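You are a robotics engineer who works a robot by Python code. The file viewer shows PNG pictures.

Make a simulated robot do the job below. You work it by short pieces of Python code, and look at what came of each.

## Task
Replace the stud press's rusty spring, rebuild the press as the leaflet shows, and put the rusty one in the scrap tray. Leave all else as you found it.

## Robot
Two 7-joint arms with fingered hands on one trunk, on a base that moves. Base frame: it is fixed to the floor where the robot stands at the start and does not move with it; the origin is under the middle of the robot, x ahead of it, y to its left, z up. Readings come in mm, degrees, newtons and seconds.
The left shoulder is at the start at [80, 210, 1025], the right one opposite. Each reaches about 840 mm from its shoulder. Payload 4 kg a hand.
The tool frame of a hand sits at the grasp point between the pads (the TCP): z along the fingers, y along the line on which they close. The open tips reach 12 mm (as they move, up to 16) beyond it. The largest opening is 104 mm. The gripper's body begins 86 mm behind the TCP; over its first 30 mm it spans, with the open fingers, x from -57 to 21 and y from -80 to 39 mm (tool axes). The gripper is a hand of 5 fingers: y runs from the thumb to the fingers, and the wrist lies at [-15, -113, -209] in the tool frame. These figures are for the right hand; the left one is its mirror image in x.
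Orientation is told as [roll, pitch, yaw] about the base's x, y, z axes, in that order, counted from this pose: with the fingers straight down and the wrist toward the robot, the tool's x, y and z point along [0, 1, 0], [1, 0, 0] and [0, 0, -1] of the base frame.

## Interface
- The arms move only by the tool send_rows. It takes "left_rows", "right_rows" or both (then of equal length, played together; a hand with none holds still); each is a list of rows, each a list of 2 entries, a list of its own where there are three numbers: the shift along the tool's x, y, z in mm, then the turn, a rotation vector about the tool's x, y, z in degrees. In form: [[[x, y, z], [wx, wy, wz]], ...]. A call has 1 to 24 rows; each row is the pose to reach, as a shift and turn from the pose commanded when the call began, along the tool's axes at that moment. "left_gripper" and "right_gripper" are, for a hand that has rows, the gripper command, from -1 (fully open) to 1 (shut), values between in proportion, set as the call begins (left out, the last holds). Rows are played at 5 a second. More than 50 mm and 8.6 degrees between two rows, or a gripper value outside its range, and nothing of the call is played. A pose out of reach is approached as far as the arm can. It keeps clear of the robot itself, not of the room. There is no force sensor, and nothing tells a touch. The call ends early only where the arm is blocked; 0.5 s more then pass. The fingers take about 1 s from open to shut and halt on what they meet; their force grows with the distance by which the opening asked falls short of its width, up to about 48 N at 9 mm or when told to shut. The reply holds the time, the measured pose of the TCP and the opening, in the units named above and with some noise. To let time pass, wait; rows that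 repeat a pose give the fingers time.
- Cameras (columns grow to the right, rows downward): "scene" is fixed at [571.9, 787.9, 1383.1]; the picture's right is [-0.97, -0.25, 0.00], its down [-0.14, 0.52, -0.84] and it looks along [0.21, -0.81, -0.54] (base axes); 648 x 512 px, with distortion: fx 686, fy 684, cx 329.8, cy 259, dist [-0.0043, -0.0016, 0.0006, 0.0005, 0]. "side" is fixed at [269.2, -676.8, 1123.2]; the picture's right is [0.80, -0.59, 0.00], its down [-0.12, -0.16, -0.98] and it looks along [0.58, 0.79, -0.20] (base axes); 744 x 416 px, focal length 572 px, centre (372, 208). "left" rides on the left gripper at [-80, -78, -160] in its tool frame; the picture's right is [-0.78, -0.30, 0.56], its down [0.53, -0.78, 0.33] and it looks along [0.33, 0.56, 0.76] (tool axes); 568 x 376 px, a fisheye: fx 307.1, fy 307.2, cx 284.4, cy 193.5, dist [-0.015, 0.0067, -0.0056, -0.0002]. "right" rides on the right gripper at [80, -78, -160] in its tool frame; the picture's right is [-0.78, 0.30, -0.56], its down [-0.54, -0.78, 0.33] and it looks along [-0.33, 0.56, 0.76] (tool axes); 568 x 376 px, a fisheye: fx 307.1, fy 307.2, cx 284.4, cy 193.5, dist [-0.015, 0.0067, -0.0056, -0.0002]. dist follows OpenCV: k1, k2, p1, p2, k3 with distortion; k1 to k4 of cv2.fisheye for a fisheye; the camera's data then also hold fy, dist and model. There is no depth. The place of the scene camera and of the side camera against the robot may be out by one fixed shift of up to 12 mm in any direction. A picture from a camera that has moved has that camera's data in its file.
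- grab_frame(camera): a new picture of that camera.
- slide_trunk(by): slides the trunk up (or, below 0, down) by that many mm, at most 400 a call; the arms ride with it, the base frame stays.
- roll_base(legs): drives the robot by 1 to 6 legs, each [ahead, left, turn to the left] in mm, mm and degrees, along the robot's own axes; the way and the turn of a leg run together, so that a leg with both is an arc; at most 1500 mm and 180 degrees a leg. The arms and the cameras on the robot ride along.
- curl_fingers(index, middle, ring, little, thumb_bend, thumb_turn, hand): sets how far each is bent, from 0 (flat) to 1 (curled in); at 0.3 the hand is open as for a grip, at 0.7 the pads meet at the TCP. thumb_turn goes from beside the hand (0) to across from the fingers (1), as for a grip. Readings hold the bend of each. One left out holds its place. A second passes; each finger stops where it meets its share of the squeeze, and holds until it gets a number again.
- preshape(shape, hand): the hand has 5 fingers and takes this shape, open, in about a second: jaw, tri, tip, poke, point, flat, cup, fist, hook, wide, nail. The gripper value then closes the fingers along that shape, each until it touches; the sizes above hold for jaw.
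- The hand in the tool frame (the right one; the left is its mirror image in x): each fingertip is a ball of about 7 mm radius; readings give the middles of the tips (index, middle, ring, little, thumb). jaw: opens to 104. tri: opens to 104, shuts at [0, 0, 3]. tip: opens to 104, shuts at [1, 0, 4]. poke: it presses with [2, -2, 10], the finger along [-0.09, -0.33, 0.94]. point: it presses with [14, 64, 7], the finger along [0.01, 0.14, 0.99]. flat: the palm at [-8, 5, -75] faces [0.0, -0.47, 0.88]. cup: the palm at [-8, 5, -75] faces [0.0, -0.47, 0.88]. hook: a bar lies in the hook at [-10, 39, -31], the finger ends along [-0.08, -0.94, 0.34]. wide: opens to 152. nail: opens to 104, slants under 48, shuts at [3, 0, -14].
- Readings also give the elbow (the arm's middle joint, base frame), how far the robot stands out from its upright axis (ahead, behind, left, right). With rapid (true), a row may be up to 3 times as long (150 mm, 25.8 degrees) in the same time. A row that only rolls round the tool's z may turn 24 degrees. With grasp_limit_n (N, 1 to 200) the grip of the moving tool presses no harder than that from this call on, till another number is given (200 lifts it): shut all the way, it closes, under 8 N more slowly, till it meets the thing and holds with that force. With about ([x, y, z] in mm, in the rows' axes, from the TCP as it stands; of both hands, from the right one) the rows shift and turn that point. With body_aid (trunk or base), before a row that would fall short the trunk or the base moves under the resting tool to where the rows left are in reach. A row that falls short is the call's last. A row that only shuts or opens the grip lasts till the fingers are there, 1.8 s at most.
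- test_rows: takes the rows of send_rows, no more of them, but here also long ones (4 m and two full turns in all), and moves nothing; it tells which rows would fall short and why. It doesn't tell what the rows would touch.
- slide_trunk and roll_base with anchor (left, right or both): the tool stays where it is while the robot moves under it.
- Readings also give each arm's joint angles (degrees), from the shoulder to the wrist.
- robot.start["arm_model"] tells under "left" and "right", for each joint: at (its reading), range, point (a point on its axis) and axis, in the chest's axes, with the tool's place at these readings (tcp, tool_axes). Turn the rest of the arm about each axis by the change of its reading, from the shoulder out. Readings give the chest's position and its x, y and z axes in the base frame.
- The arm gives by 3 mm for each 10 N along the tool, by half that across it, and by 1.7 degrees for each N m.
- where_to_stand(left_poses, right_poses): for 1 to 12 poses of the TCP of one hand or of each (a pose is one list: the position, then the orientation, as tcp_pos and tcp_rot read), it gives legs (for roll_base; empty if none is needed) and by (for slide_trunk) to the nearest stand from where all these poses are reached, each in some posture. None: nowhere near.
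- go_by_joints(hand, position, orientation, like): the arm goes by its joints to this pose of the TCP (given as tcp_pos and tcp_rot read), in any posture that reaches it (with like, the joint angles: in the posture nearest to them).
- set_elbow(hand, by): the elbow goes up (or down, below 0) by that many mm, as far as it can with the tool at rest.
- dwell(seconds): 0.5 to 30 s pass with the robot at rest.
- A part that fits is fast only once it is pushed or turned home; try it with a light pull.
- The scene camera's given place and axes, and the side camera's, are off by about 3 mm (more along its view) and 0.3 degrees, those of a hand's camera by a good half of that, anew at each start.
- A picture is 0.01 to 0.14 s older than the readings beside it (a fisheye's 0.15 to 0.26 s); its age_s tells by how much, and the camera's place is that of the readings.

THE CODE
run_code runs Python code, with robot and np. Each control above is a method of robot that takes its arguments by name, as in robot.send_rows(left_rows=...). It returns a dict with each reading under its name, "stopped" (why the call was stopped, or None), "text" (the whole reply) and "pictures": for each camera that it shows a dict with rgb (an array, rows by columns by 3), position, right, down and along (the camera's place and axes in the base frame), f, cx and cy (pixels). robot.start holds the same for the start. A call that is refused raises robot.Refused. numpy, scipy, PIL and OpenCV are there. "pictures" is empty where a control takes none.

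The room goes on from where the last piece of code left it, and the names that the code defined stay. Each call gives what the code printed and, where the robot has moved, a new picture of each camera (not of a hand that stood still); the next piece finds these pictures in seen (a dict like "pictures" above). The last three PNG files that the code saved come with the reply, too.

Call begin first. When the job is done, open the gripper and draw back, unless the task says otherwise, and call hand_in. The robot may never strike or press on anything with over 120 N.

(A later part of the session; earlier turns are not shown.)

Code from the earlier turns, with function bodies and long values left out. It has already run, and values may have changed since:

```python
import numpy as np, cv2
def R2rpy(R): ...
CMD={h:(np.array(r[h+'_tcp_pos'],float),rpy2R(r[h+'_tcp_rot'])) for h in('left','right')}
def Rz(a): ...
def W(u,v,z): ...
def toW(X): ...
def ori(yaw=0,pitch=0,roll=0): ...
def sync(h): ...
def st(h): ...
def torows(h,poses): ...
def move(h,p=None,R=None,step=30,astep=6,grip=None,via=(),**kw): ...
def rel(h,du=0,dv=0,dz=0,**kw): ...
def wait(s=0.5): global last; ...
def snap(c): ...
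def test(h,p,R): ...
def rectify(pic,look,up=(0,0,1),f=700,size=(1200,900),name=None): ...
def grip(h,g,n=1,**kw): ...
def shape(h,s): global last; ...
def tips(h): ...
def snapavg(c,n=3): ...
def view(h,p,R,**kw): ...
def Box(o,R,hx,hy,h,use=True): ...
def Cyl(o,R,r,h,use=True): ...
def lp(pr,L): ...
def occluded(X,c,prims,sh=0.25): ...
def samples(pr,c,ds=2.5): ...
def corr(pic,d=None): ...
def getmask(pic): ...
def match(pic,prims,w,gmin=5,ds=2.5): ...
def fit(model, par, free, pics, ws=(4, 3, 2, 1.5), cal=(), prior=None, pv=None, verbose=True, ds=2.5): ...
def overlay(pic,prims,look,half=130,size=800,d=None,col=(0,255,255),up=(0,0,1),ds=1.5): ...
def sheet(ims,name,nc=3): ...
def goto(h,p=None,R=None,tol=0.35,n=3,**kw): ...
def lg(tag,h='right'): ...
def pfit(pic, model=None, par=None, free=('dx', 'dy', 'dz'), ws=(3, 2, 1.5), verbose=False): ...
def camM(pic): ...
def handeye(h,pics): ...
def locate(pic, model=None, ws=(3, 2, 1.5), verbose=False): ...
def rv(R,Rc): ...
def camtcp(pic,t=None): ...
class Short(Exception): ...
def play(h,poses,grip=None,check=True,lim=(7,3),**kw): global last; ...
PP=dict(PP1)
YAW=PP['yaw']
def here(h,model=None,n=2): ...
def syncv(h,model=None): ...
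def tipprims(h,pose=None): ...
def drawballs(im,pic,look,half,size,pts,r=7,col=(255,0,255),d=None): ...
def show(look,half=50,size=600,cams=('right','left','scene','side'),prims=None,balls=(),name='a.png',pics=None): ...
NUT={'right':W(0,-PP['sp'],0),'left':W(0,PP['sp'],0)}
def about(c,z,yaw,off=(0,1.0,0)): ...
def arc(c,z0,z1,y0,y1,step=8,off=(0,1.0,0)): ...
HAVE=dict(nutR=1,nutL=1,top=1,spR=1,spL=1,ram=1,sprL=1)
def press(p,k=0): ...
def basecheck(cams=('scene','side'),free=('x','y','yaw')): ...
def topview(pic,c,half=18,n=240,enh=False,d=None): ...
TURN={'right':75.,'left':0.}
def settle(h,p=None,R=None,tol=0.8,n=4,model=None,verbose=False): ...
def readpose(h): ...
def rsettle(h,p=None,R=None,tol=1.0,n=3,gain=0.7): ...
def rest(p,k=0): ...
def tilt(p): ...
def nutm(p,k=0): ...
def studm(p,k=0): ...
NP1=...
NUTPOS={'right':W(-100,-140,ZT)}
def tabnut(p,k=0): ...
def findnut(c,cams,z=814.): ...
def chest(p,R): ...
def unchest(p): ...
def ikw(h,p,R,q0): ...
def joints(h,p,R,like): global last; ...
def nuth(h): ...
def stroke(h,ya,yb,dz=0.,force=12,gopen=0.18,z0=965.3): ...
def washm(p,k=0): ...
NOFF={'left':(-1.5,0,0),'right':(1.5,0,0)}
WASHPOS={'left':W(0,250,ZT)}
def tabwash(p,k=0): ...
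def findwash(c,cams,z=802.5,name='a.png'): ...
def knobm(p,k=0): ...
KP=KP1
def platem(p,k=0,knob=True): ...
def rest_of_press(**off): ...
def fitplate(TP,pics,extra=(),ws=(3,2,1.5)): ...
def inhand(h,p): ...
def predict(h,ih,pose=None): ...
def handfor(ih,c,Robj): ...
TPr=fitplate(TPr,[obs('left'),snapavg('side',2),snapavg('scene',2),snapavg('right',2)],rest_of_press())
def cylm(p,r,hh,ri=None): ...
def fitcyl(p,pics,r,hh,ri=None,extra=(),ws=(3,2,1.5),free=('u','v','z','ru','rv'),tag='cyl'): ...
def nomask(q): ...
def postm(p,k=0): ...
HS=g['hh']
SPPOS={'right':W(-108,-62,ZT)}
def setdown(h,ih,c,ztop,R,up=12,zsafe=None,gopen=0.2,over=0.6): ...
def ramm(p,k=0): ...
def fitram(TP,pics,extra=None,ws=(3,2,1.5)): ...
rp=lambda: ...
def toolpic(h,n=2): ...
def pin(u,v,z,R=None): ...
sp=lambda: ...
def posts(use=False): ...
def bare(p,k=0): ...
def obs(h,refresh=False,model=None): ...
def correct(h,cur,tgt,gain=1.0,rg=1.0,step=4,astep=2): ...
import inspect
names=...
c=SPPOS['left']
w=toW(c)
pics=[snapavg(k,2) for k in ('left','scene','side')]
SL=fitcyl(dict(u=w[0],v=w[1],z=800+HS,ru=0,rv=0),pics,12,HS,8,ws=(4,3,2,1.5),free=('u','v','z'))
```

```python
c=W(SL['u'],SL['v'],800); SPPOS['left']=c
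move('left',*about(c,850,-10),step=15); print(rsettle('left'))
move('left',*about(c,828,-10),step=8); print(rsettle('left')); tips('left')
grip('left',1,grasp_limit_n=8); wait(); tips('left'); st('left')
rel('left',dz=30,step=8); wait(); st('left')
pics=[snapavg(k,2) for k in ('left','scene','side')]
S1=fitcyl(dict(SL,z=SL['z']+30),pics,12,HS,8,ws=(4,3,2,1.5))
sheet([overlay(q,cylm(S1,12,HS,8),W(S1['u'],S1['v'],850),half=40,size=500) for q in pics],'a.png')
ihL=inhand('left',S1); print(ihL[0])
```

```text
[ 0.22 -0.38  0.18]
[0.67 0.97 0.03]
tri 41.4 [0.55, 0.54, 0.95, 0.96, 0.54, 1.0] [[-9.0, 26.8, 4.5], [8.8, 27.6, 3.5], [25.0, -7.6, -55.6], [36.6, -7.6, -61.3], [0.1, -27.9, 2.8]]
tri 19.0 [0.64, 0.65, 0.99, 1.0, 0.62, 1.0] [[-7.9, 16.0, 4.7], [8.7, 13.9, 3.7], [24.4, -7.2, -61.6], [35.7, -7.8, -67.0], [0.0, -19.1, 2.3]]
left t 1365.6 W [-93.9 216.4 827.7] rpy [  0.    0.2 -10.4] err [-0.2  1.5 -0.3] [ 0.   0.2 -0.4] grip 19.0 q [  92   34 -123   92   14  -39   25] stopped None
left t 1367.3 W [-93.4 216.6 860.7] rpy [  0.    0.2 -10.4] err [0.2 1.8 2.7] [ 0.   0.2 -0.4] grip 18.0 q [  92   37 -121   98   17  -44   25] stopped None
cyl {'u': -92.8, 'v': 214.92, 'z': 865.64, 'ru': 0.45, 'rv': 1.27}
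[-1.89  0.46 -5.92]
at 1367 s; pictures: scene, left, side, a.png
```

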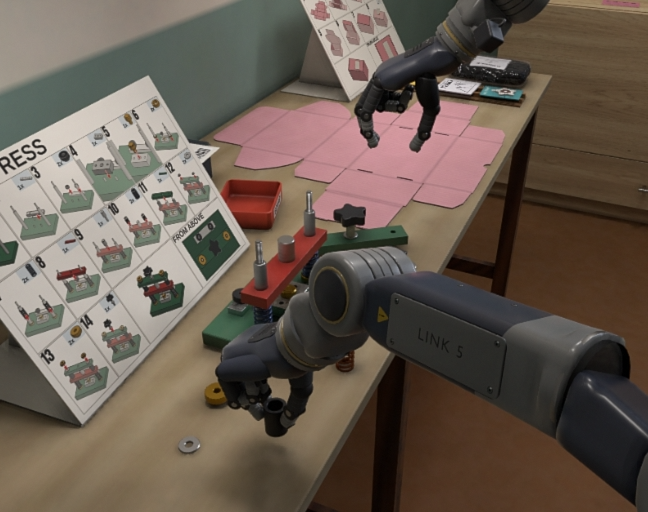

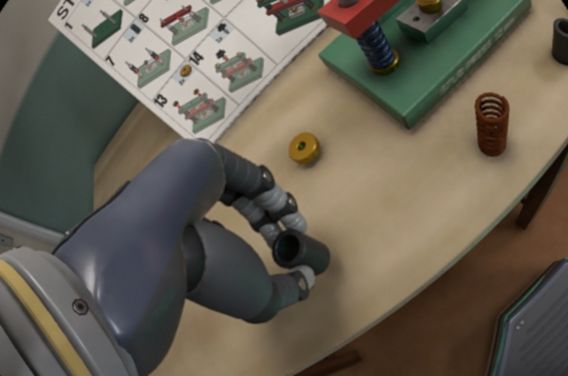

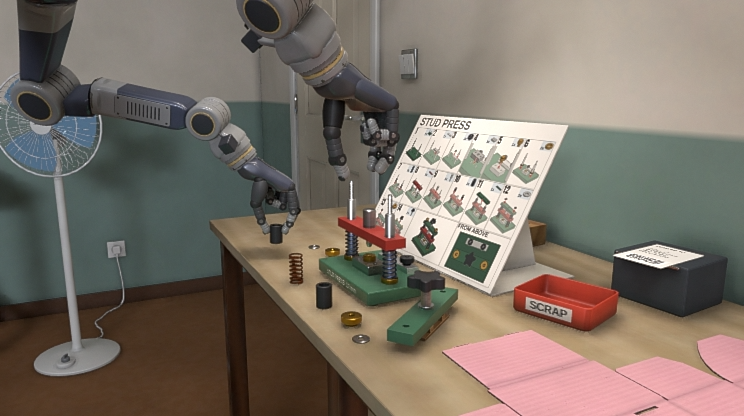

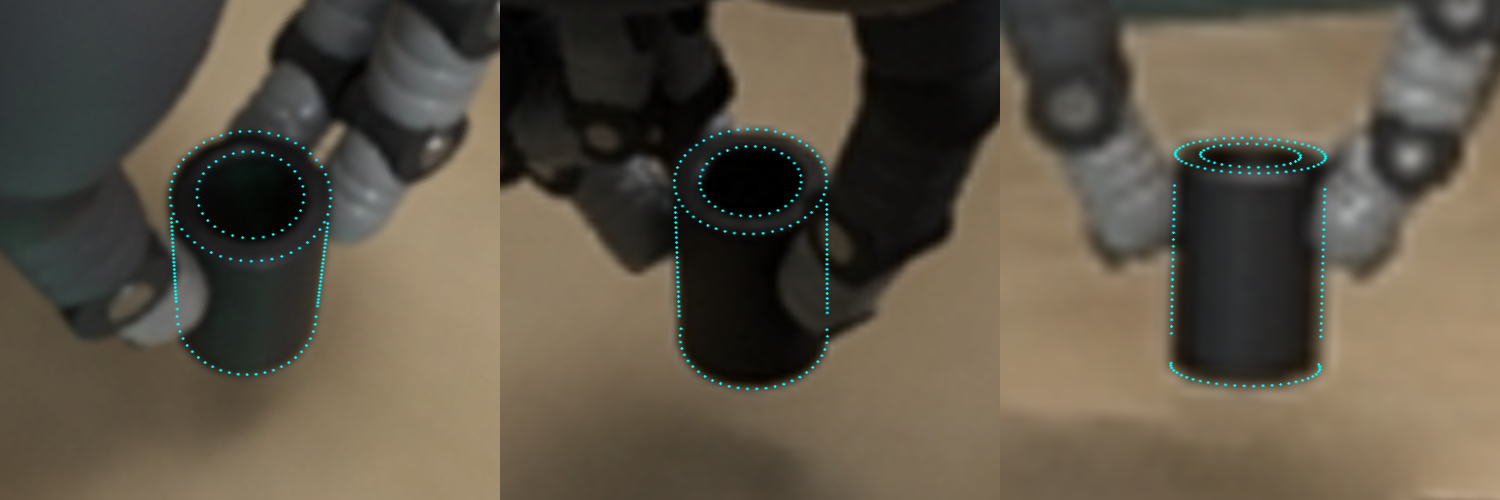

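```python
p,R=handfor(ihL,W(0,70.2,1008),Rz(YAW)); print(R2rpy(Rz(-YAW)@R))
move('left',CMD['left'][0]*[1,1,0]+[0,0,p[2]+5],step=25)
move('left',p+[0,0,5],R,step=20); move('left',p,R); print(rsettle('left')); st('left')
def spview(cams,S,name='a.png',extra=None):
    pics=[obs(k[1:]) if k[0]=='o' else snapavg(k,2) for k in cams]
    ex=rest_of_press()+posts(False) if extra is None else extra
    S=fitcyl(S,pics,12,HS,8,extra=ex,ws=(3,2,1.5))
    sheet([overlay(q,cylm(S,12,HS,8)+posts(True)+rest_of_press(),W(S['u'],S['v'],S['z']-30),half=45,size=500) for q in pics],name,nc=2 if len(pics)==4 else 3)
    return S
S2=spview(('left','right','scene','side'),predict('left',ihL))
```

```text
[ -0.21  -1.13 -10.43]
[-0.32 -0.66 -1.65]
left t 1374.6 W [  -0.5   71.  1000.6] rpy [ -0.1  -1.  -10.5] err [-0.5 -1.1 -1.5] [ 0.1  0.1 -0.1] grip 18.0 q [ 35  45 -81  98  20 -74  44] stopped None
cyl {'u': -0.94, 'v': 69.09, 'z': 1007.72, 'ru': 0.92, 'rv': 0.49, 'rz': -0.1}
at 1375 s; pictures: scene, left, side, a.png
```

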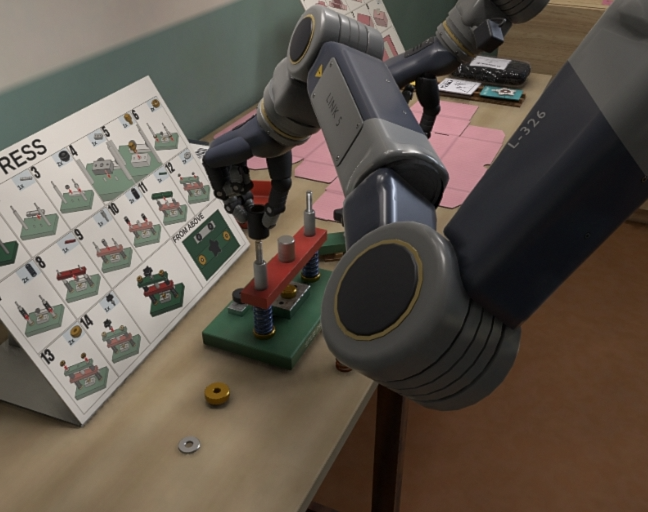

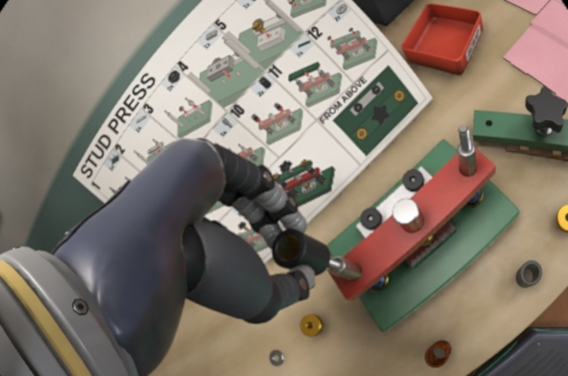

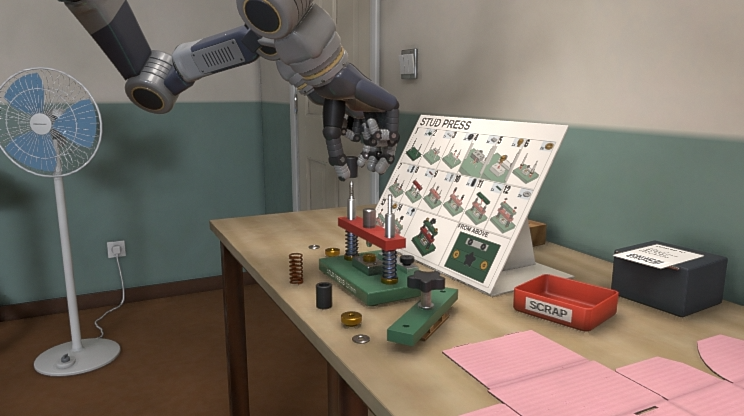

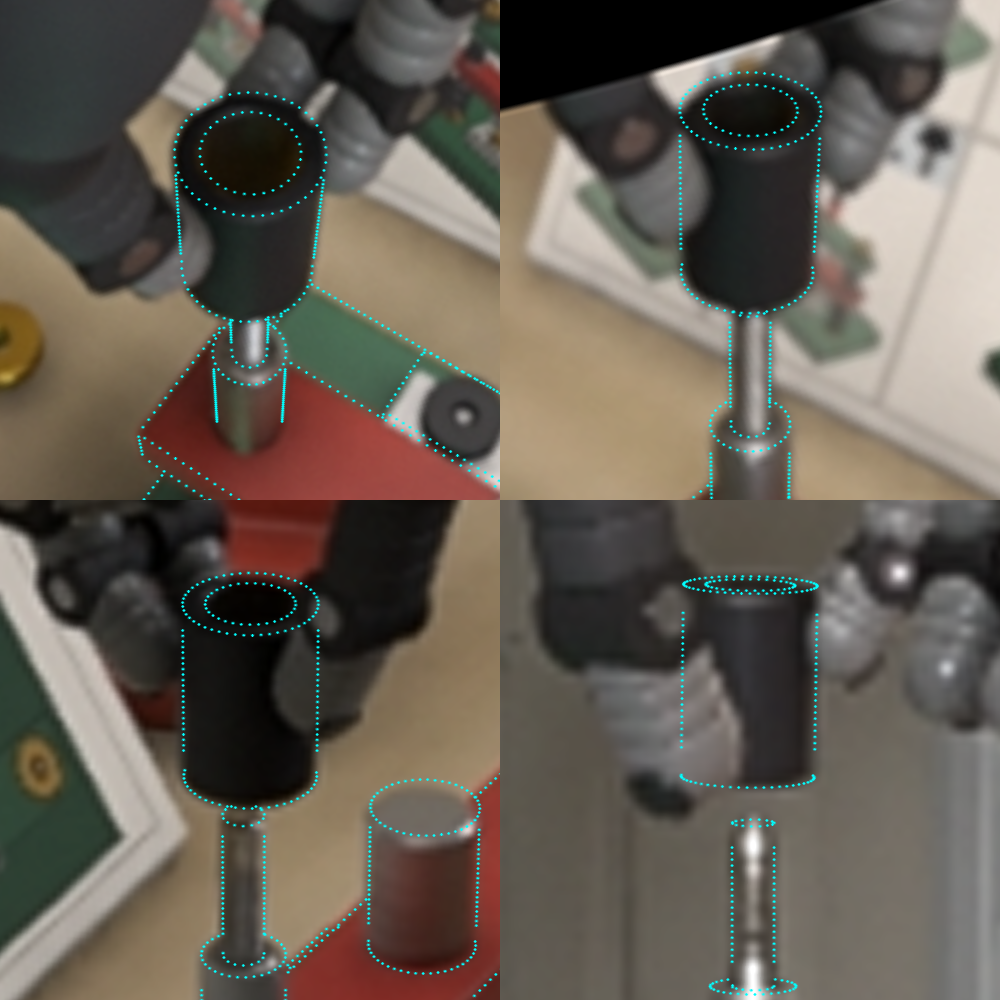

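```python
S=correct('left',S2,dict(u=0,v=70.2,z=S2['z'],ru=0,rv=0,rz=S2['rz']),rg=0.6)
rel('left',dz=974-S['z'],step=6); wait(); S['z']=974; st('left')
S3=spview(('left','right','scene','side'),S)
def bottom(S): return toW(W(S['u'],S['v'],S['z'])-tilt(S)[:,2]*HS)
print(bottom(S3))
```

```text
left t 1377.1 W [  0.5  72.8 968.4] rpy [ -0.8  -1.4 -10.6] err [-0.5 -0.4  0.1] [-0.1  0.1 -0.2] grip 18.0 q [ 37  42 -84  94  17 -68  44] stopped None
cyl {'u': 0.56, 'v': 70.06, 'z': 974.78, 'ru': -0.66, 'rv': 0.39, 'rz': -0.1}
[  0.32  69.66 939.95]
at 1377 s; pictures: scene, left, side, a.png
```

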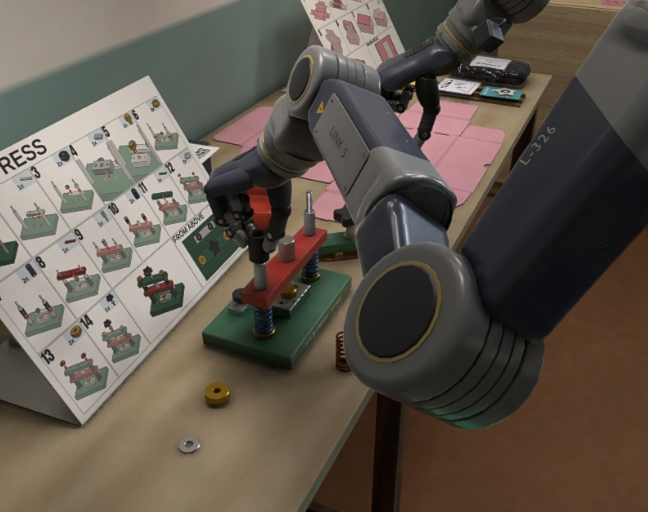

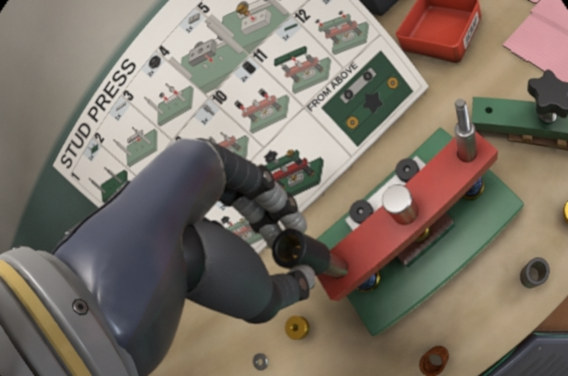

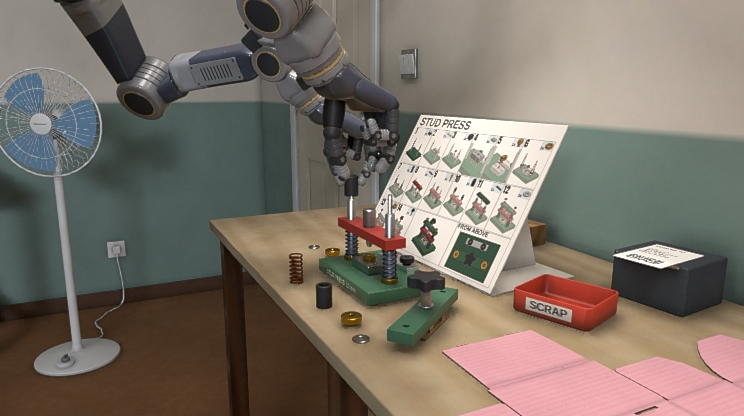

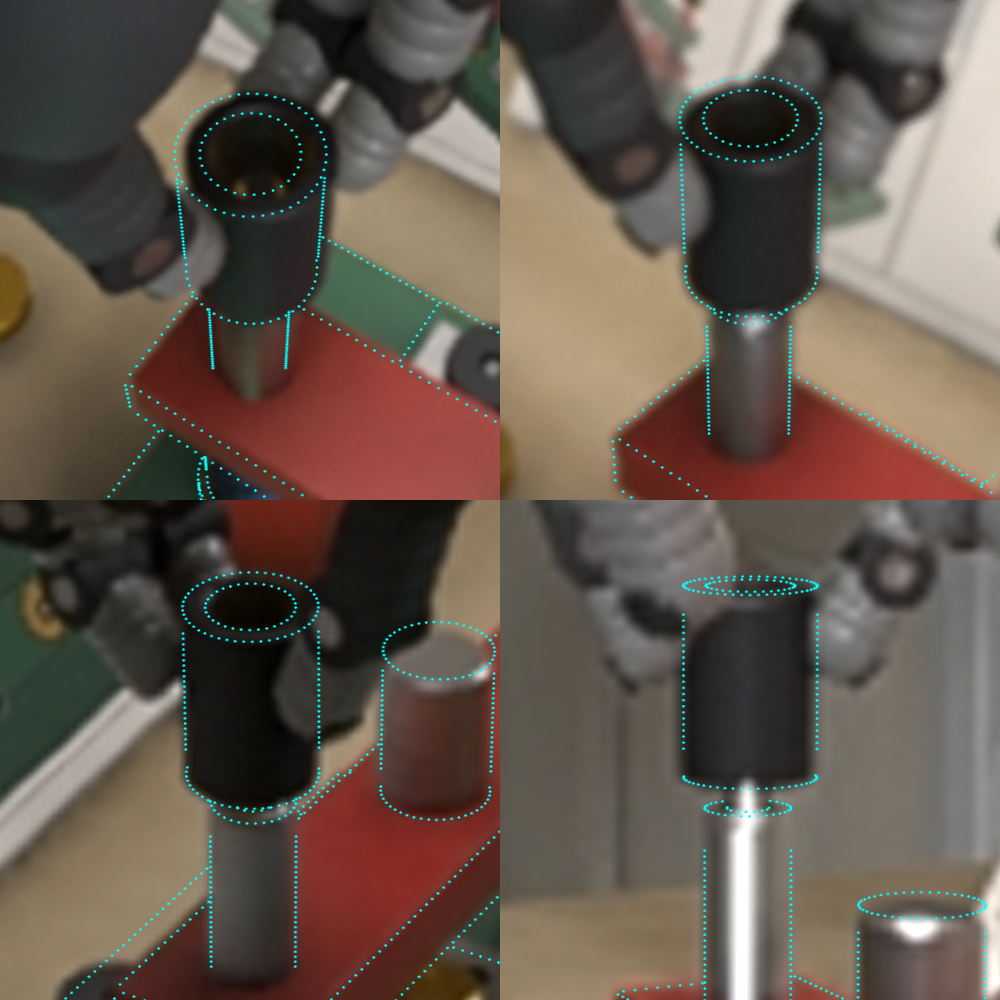

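```python
rel('left',dv=0.3,dz=-14,step=2); wait(); st('left')
S=dict(S3); S['z']-=14
S4=spview(('left','right','scene','side'),S); print(bottom(S4))
```

```text
left t 1379.7 W [  0.   73.  953.7] rpy [ -0.8  -1.4 -10.5] err [-1.  -0.4 -0.6] [-0.1  0.1 -0.1] grip 17.3 q [ 38  41 -85  93  16 -66  44] stopped None
cyl {'u': 0.3, 'v': 69.86, 'z': 959.85, 'ru': -0.64, 'rv': -0.61, 'rz': -0.1}
[  0.67  69.47 925.02]
at 1380 s; pictures: scene, left, side, a.png
```

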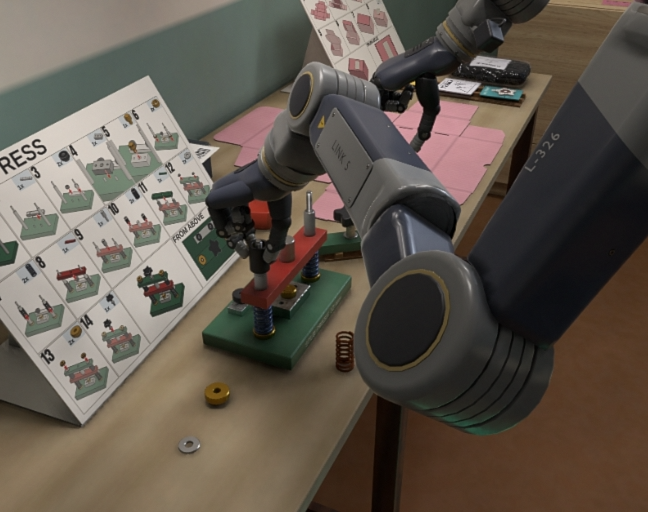

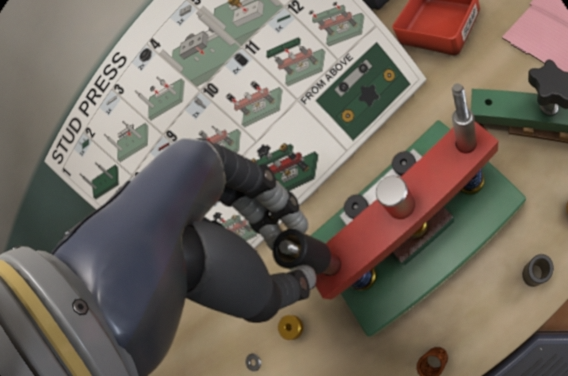

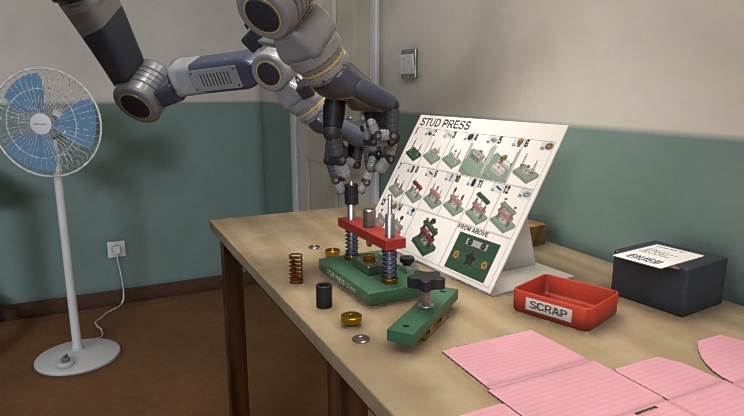

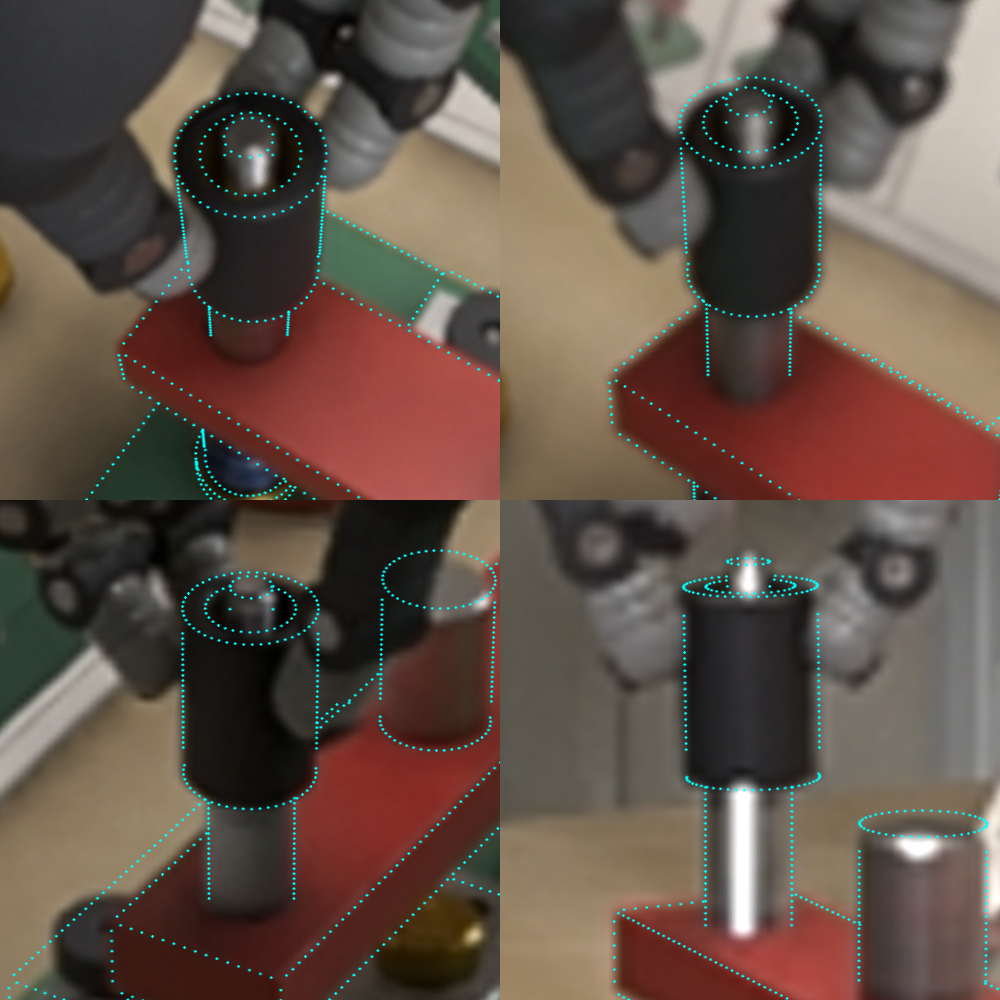

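```python
rel('left',dz=-(S4['z']-933.2),step=3); wait(); st('left')
S=dict(S4); S['z']=933
S5=spview(('left','right','scene','side'),S); print(bottom(S5))
```

```text
left t 1382.5 W [  1.   73.8 928. ] rpy [ -0.8  -1.3 -10.5] err [0.  0.3 0.3] [-0.1  0.2 -0.1] grip 17.2 q [ 39  39 -87  90  14 -61  45] stopped None
cyl {'u': 0.44, 'v': 70.08, 'z': 934.24, 'ru': -0.4, 'rv': -0.51, 'rz': -0.1}
[  0.75  69.84 899.41]
at 1382 s; pictures: scene, left, side, a.png
```

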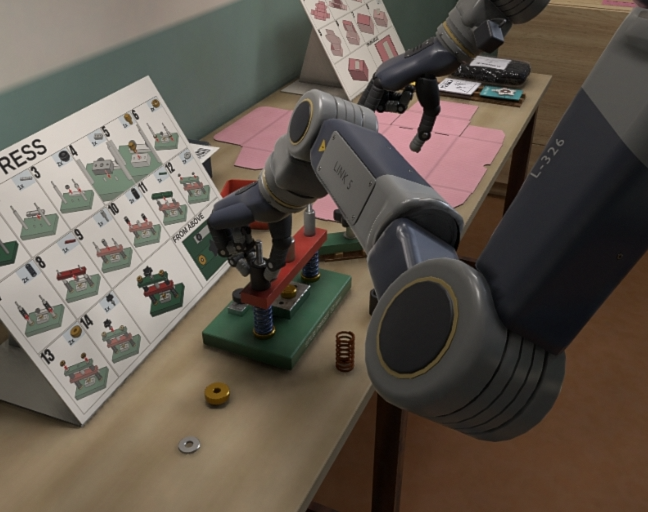

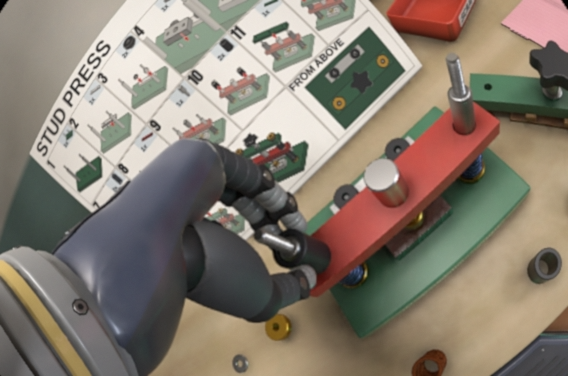

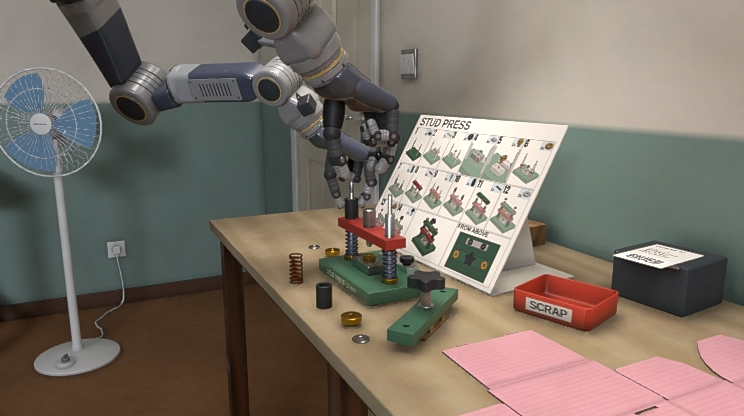

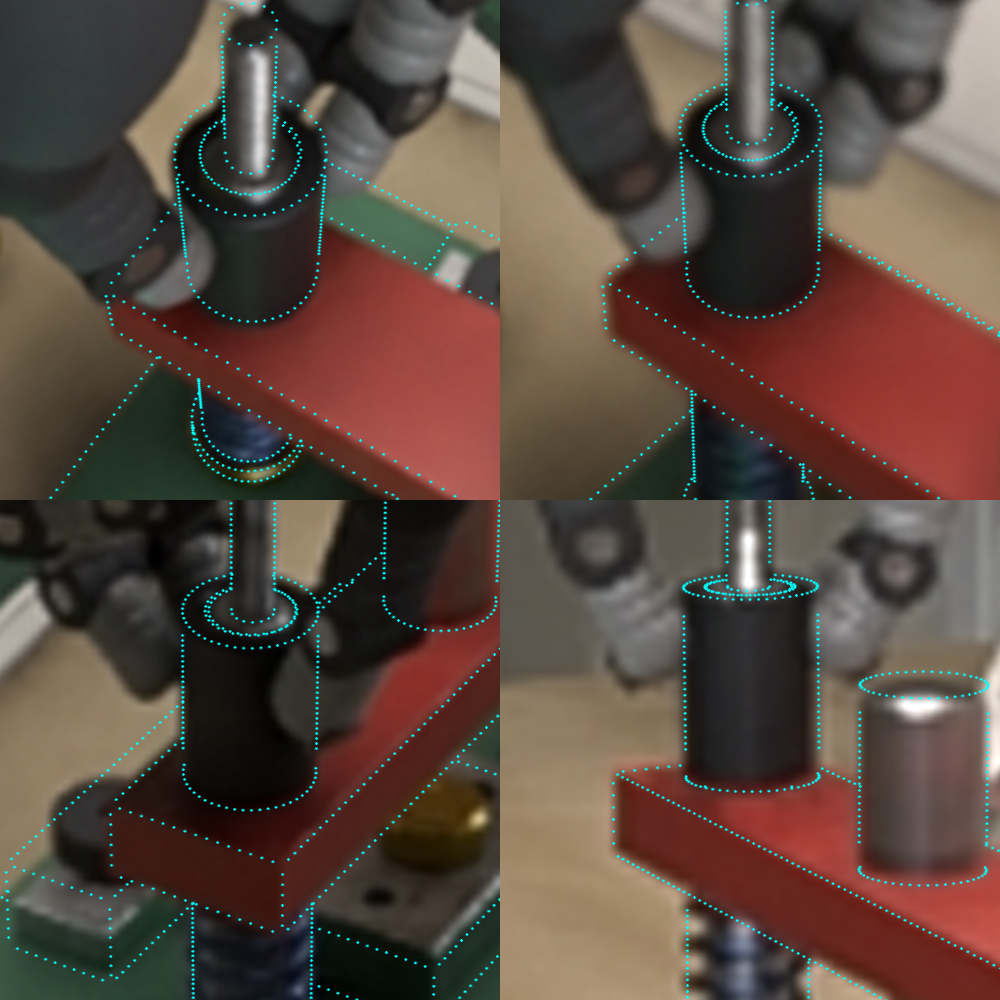

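```python
rel('left',dz=-1.5,step=1); wait(); grip('left',0.22,grasp_limit_n=8); wait()
rel('left',dz=72,step=12); HAVE['spL']=1
move('left',W(-40,150,1010),ori(-10),step=25); st('left')
c=SPPOS['right']
move('right',*about(c,1000,10),step=25)
move('right',*about(c,900,10),step=25); print(rsettle('right')); st('right')
w=toW(c)
pics=[snapavg(k,2) for k in ('left','right','scene','side')]
SR=fitcyl(dict(u=w[0],v=w[1],z=800+HS,ru=0,rv=0),pics,12,HS,8,ws=(4,3,2,1.5),free=('u','v','z'))
sheet([overlay(q,cylm(SR,12,HS,8),W(SR['u'],SR['v'],820),half=40,size=500) for q in pics],'a.png',nc=2)
```

```text
left t 1388.4 W [ -39.6  147.9 1010.1] rpy [  0.   -0.2 -10.2] err [ 0.4 -2.1  0.1] [-0.  -0.2 -0.2] grip 40.1 q [ 58  44 -89 110  24 -74  35] stopped None
[ 1.24 -0.26  0.14]
right t 1393.7 W [-107.6  -62.3  899.5] rpy [-0.2  0.   9.9] err [ 1.2 -0.1 -0.5] [-0.2 -0.  -0.1] grip 41.2 q [  25   74 -134  104   14  -60  111] stopped None
cyl {'u': -107.47, 'v': -61.88, 'z': 834.99, 'ru': 0.0, 'rv': 0.0}
at 1394 s; pictures: scene, right, left, side, a.png
```

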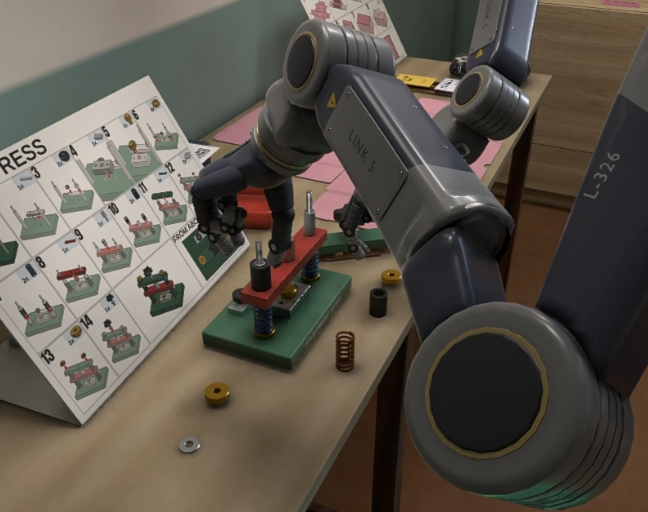

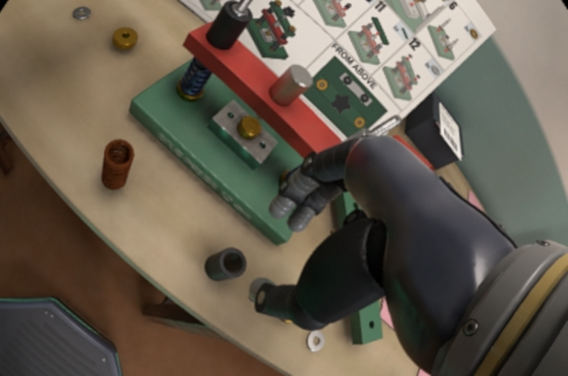

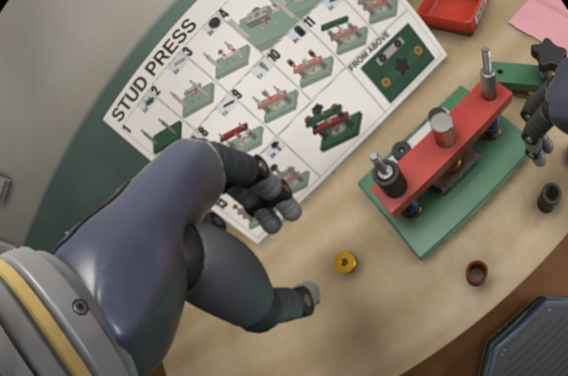

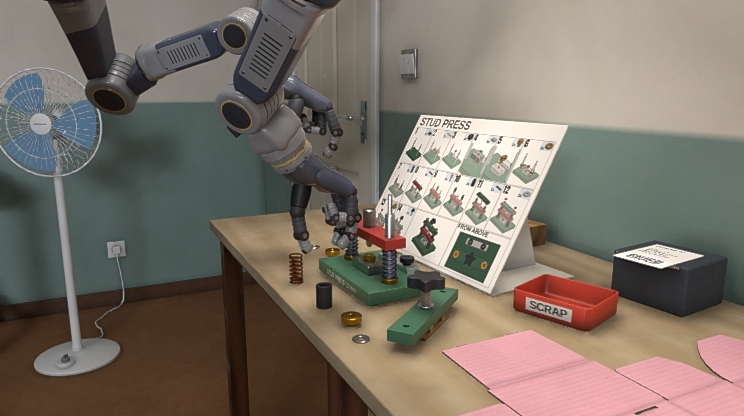

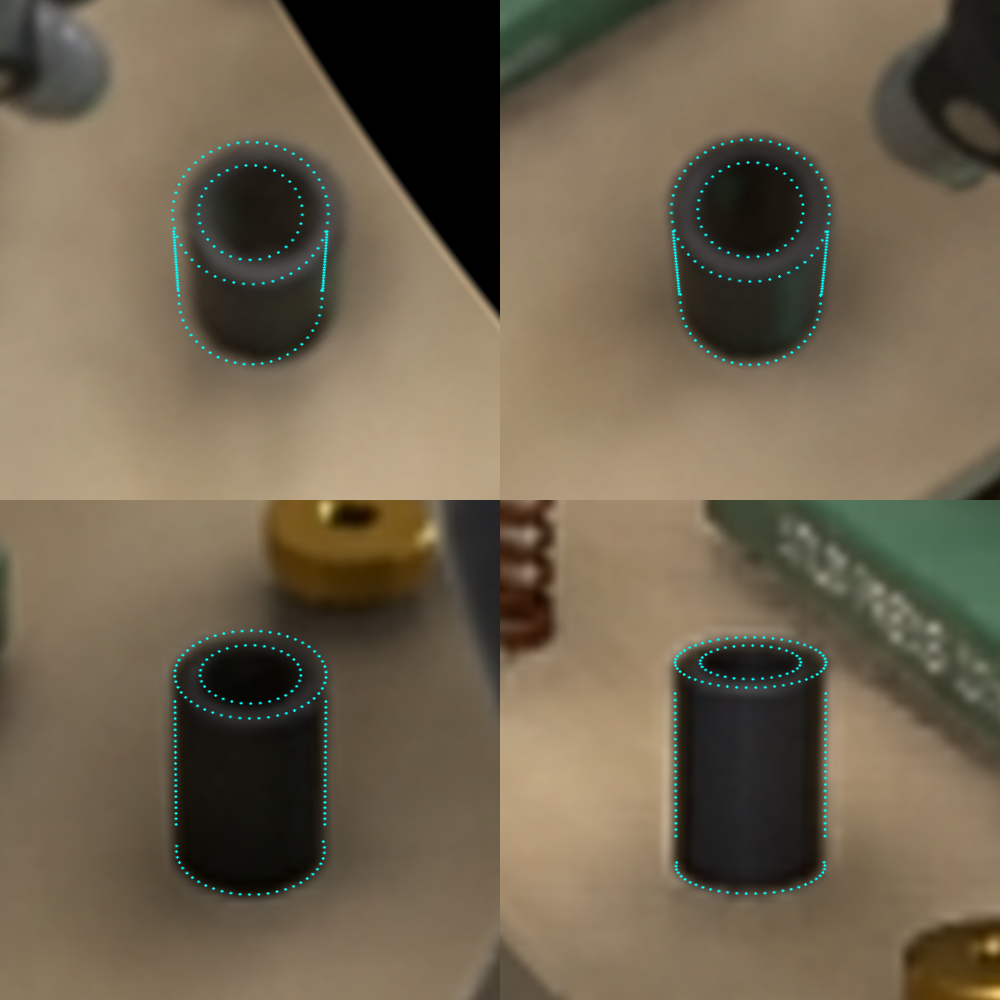

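```python
c=W(SR['u'],SR['v'],800); SPPOS['right']=c
move('right',*about(c,850,10),step=15); print(rsettle('right'))
move('right',*about(c,828,10),step=8); print(rsettle('right')); tips('right')
grip('right',1,grasp_limit_n=8); wait(); tips('right'); st('right')
rel('right',dz=30,step=8); wait(); st('right')
pics=[snapavg(k,2) for k in ('right','scene','side')]
S1=fitcyl(dict(SR,z=SR['z']+30),pics,12,HS,8,ws=(4,3,2,1.5))
sheet([overlay(q,cylm(S1,12,HS,8),W(S1['u'],S1['v'],850),half=40,size=500) for q in pics],'a.png')
ihR=inhand('right',S1); print(ihR[0])
```

```text
[ 0.58 -0.12  0.57]
[ 0.14 -1.09  0.58]
tri 41.2 [0.55, 0.54, 0.95, 0.96, 0.53, 1.0] [[7.7, 27.1, 3.6], [-9.7, 26.5, 4.6], [-25.4, -7.0, -54.9], [-36.1, -8.1, -60.7], [-0.4, -27.8, 3.3]]
tri 21.7 [0.64, 0.65, 0.96, 0.97, 0.6, 1.0] [[9.4, 14.2, 3.6], [-8.7, 14.7, 2.6], [-24.4, -7.0, -56.4], [-36.9, -7.3, -64.2], [0.2, -20.3, 1.7]]
right t 1402.6 W [-109.2  -63.6  829.1] rpy [ 0.2 -0.1 10.3] err [-0.8 -1.5  1.1] [ 0.2 -0.1  0.3] grip 21.7 q [  28   60 -135   91    3  -55  108] stopped None
right t 1404.4 W [-109.3  -62.   856.8] rpy [ 0.2 -0.1 10.3] err [-0.8  0.1 -1.2] [ 0.2 -0.1  0.3] grip 17.8 q [  30   63 -134   97    6  -58  105] stopped None
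cyl {'u': -110.46, 'v': -63.11, 'z': 864.04, 'ru': 1.23, 'rv': 3.51}
[-0.44 -1.02 -7.09]
at 1404 s; pictures: scene, right, side, a.png
```

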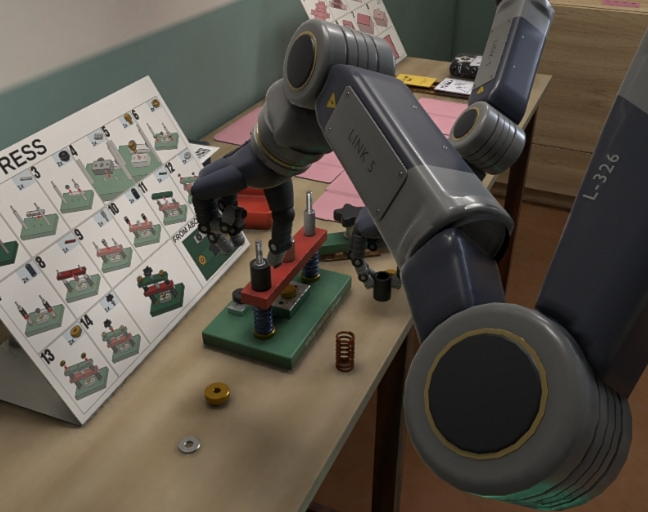

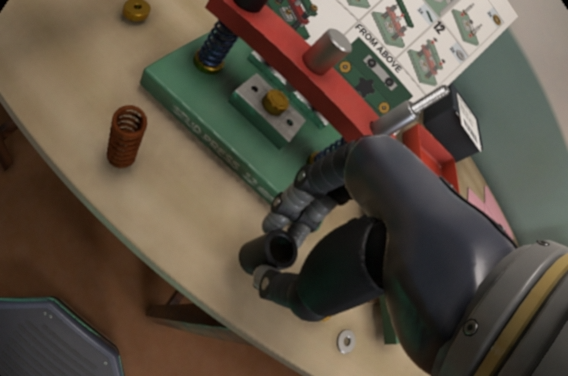

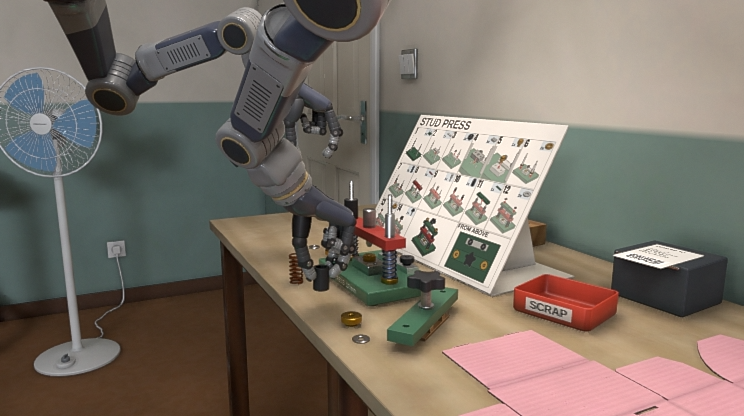

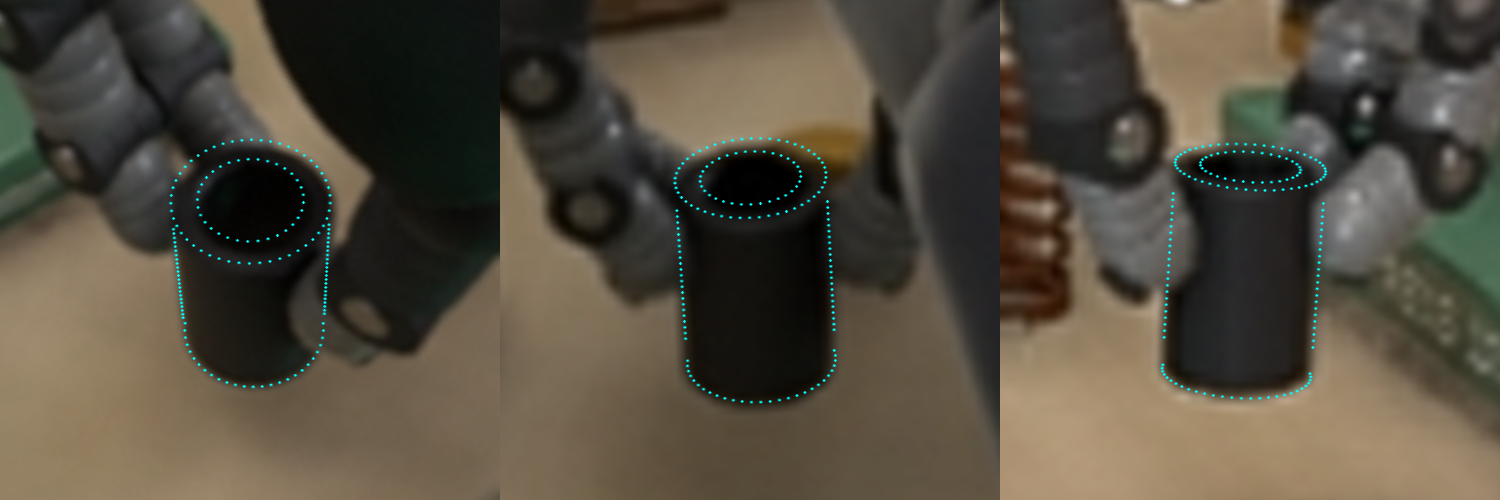

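```python
move('left',W(-40,175,1020),ori(-10),step=25)
p,R=handfor(ihR,W(0,-70.2,1008),Rz(YAW)); print(R2rpy(Rz(-YAW)@R))
move('right',CMD['right'][0]*[1,1,0]+[0,0,p[2]+5],step=25)
move('right',p+[0,0,5],R,step=20); move('right',p,R); print(rsettle('right')); st('right')
S2=spview(('left','right','scene','side'),predict('right',ihR)); print(bottom(S2))
```

```text
[-1.64 -3.33 10.32]
[ 0.15 -0.1  -0.67]
right t 1412.9 W [   1.7  -69.4 1000.4] rpy [-1.5 -3.5 10.4] err [ 0.4  0.3 -0.6] [ 0.2 -0.1  0.1] grip 17.3 q [  30   85 -117  100   34  -55   87] stopped None
cyl {'u': -1.55, 'v': -69.01, 'z': 1007.75, 'ru': -2.07, 'rv': -3.25, 'rz': 0.05}
[  0.43 -70.27 972.99]
at 1413 s; pictures: scene, right, left, side, a.png
```

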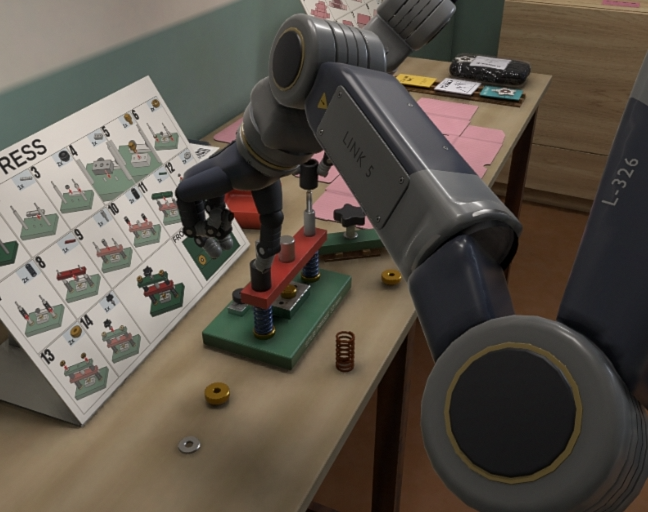

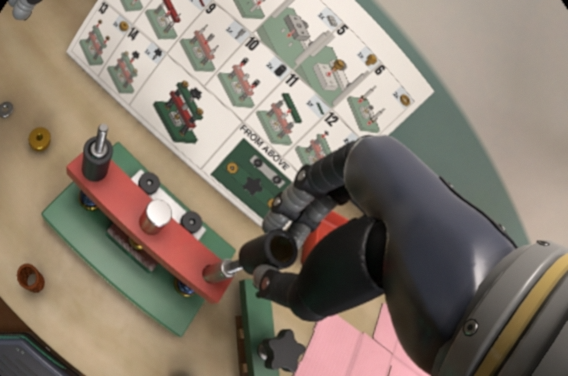

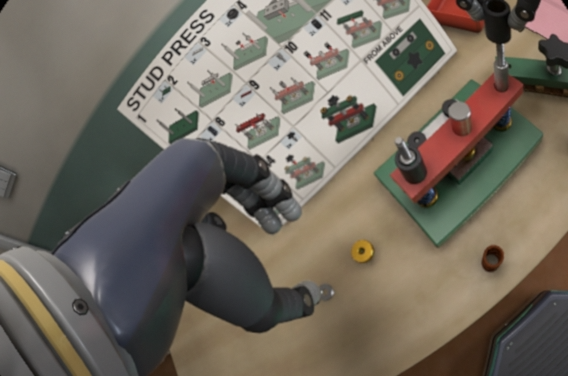

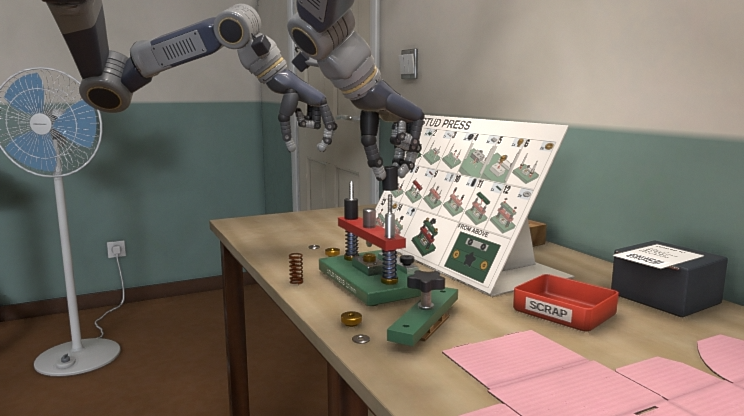

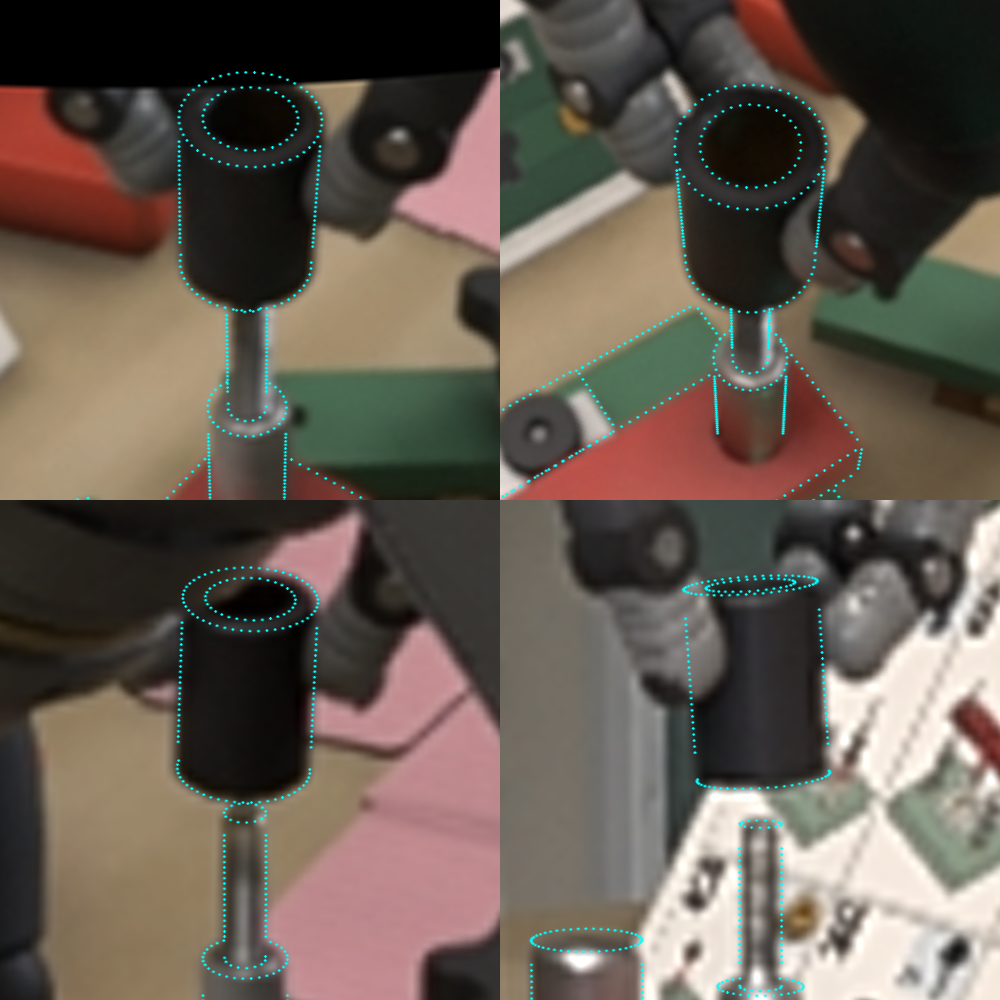

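```python
S=correct('right',S2,dict(u=0,v=-70.2,z=S2['z'],ru=0,rv=0,rz=S2['rz']),rg=0.9)
wait(); S=spview(('left','right','scene','side'),S); print(bottom(S))
b=bottom(S)
assert np.hypot(b[0],b[1]+70.2)<2.5
rel('right',du=-0.6*b[0],dv=-0.6*(b[1]+70.2),dz=974-S['z'],step=6); wait(); S['z']=974; st('right')
S3=spview(('left','right','scene','side'),S); print(bottom(S3))
```

```text
cyl {'u': -0.23, 'v': -70.21, 'z': 1007.16, 'ru': -0.26, 'rv': -1.29, 'rz': 0.05}
[  0.55 -70.37 972.34]
right t 1417.6 W [  1.6 -68.3 968.2] rpy [ 0.8 -0.9 10.3] err [-0.6  2.3  0.5] [ 0.1 -0.1  0. ] grip 18.8 q [  29   81 -118   95   34  -50   86] stopped None
cyl {'u': -1.63, 'v': -67.77, 'z': 974.86, 'ru': -2.12, 'rv': -2.6, 'rz': 0.05}
[ -0.05 -69.05 940.09]
at 1418 s; pictures: scene, right, side, a.png
```

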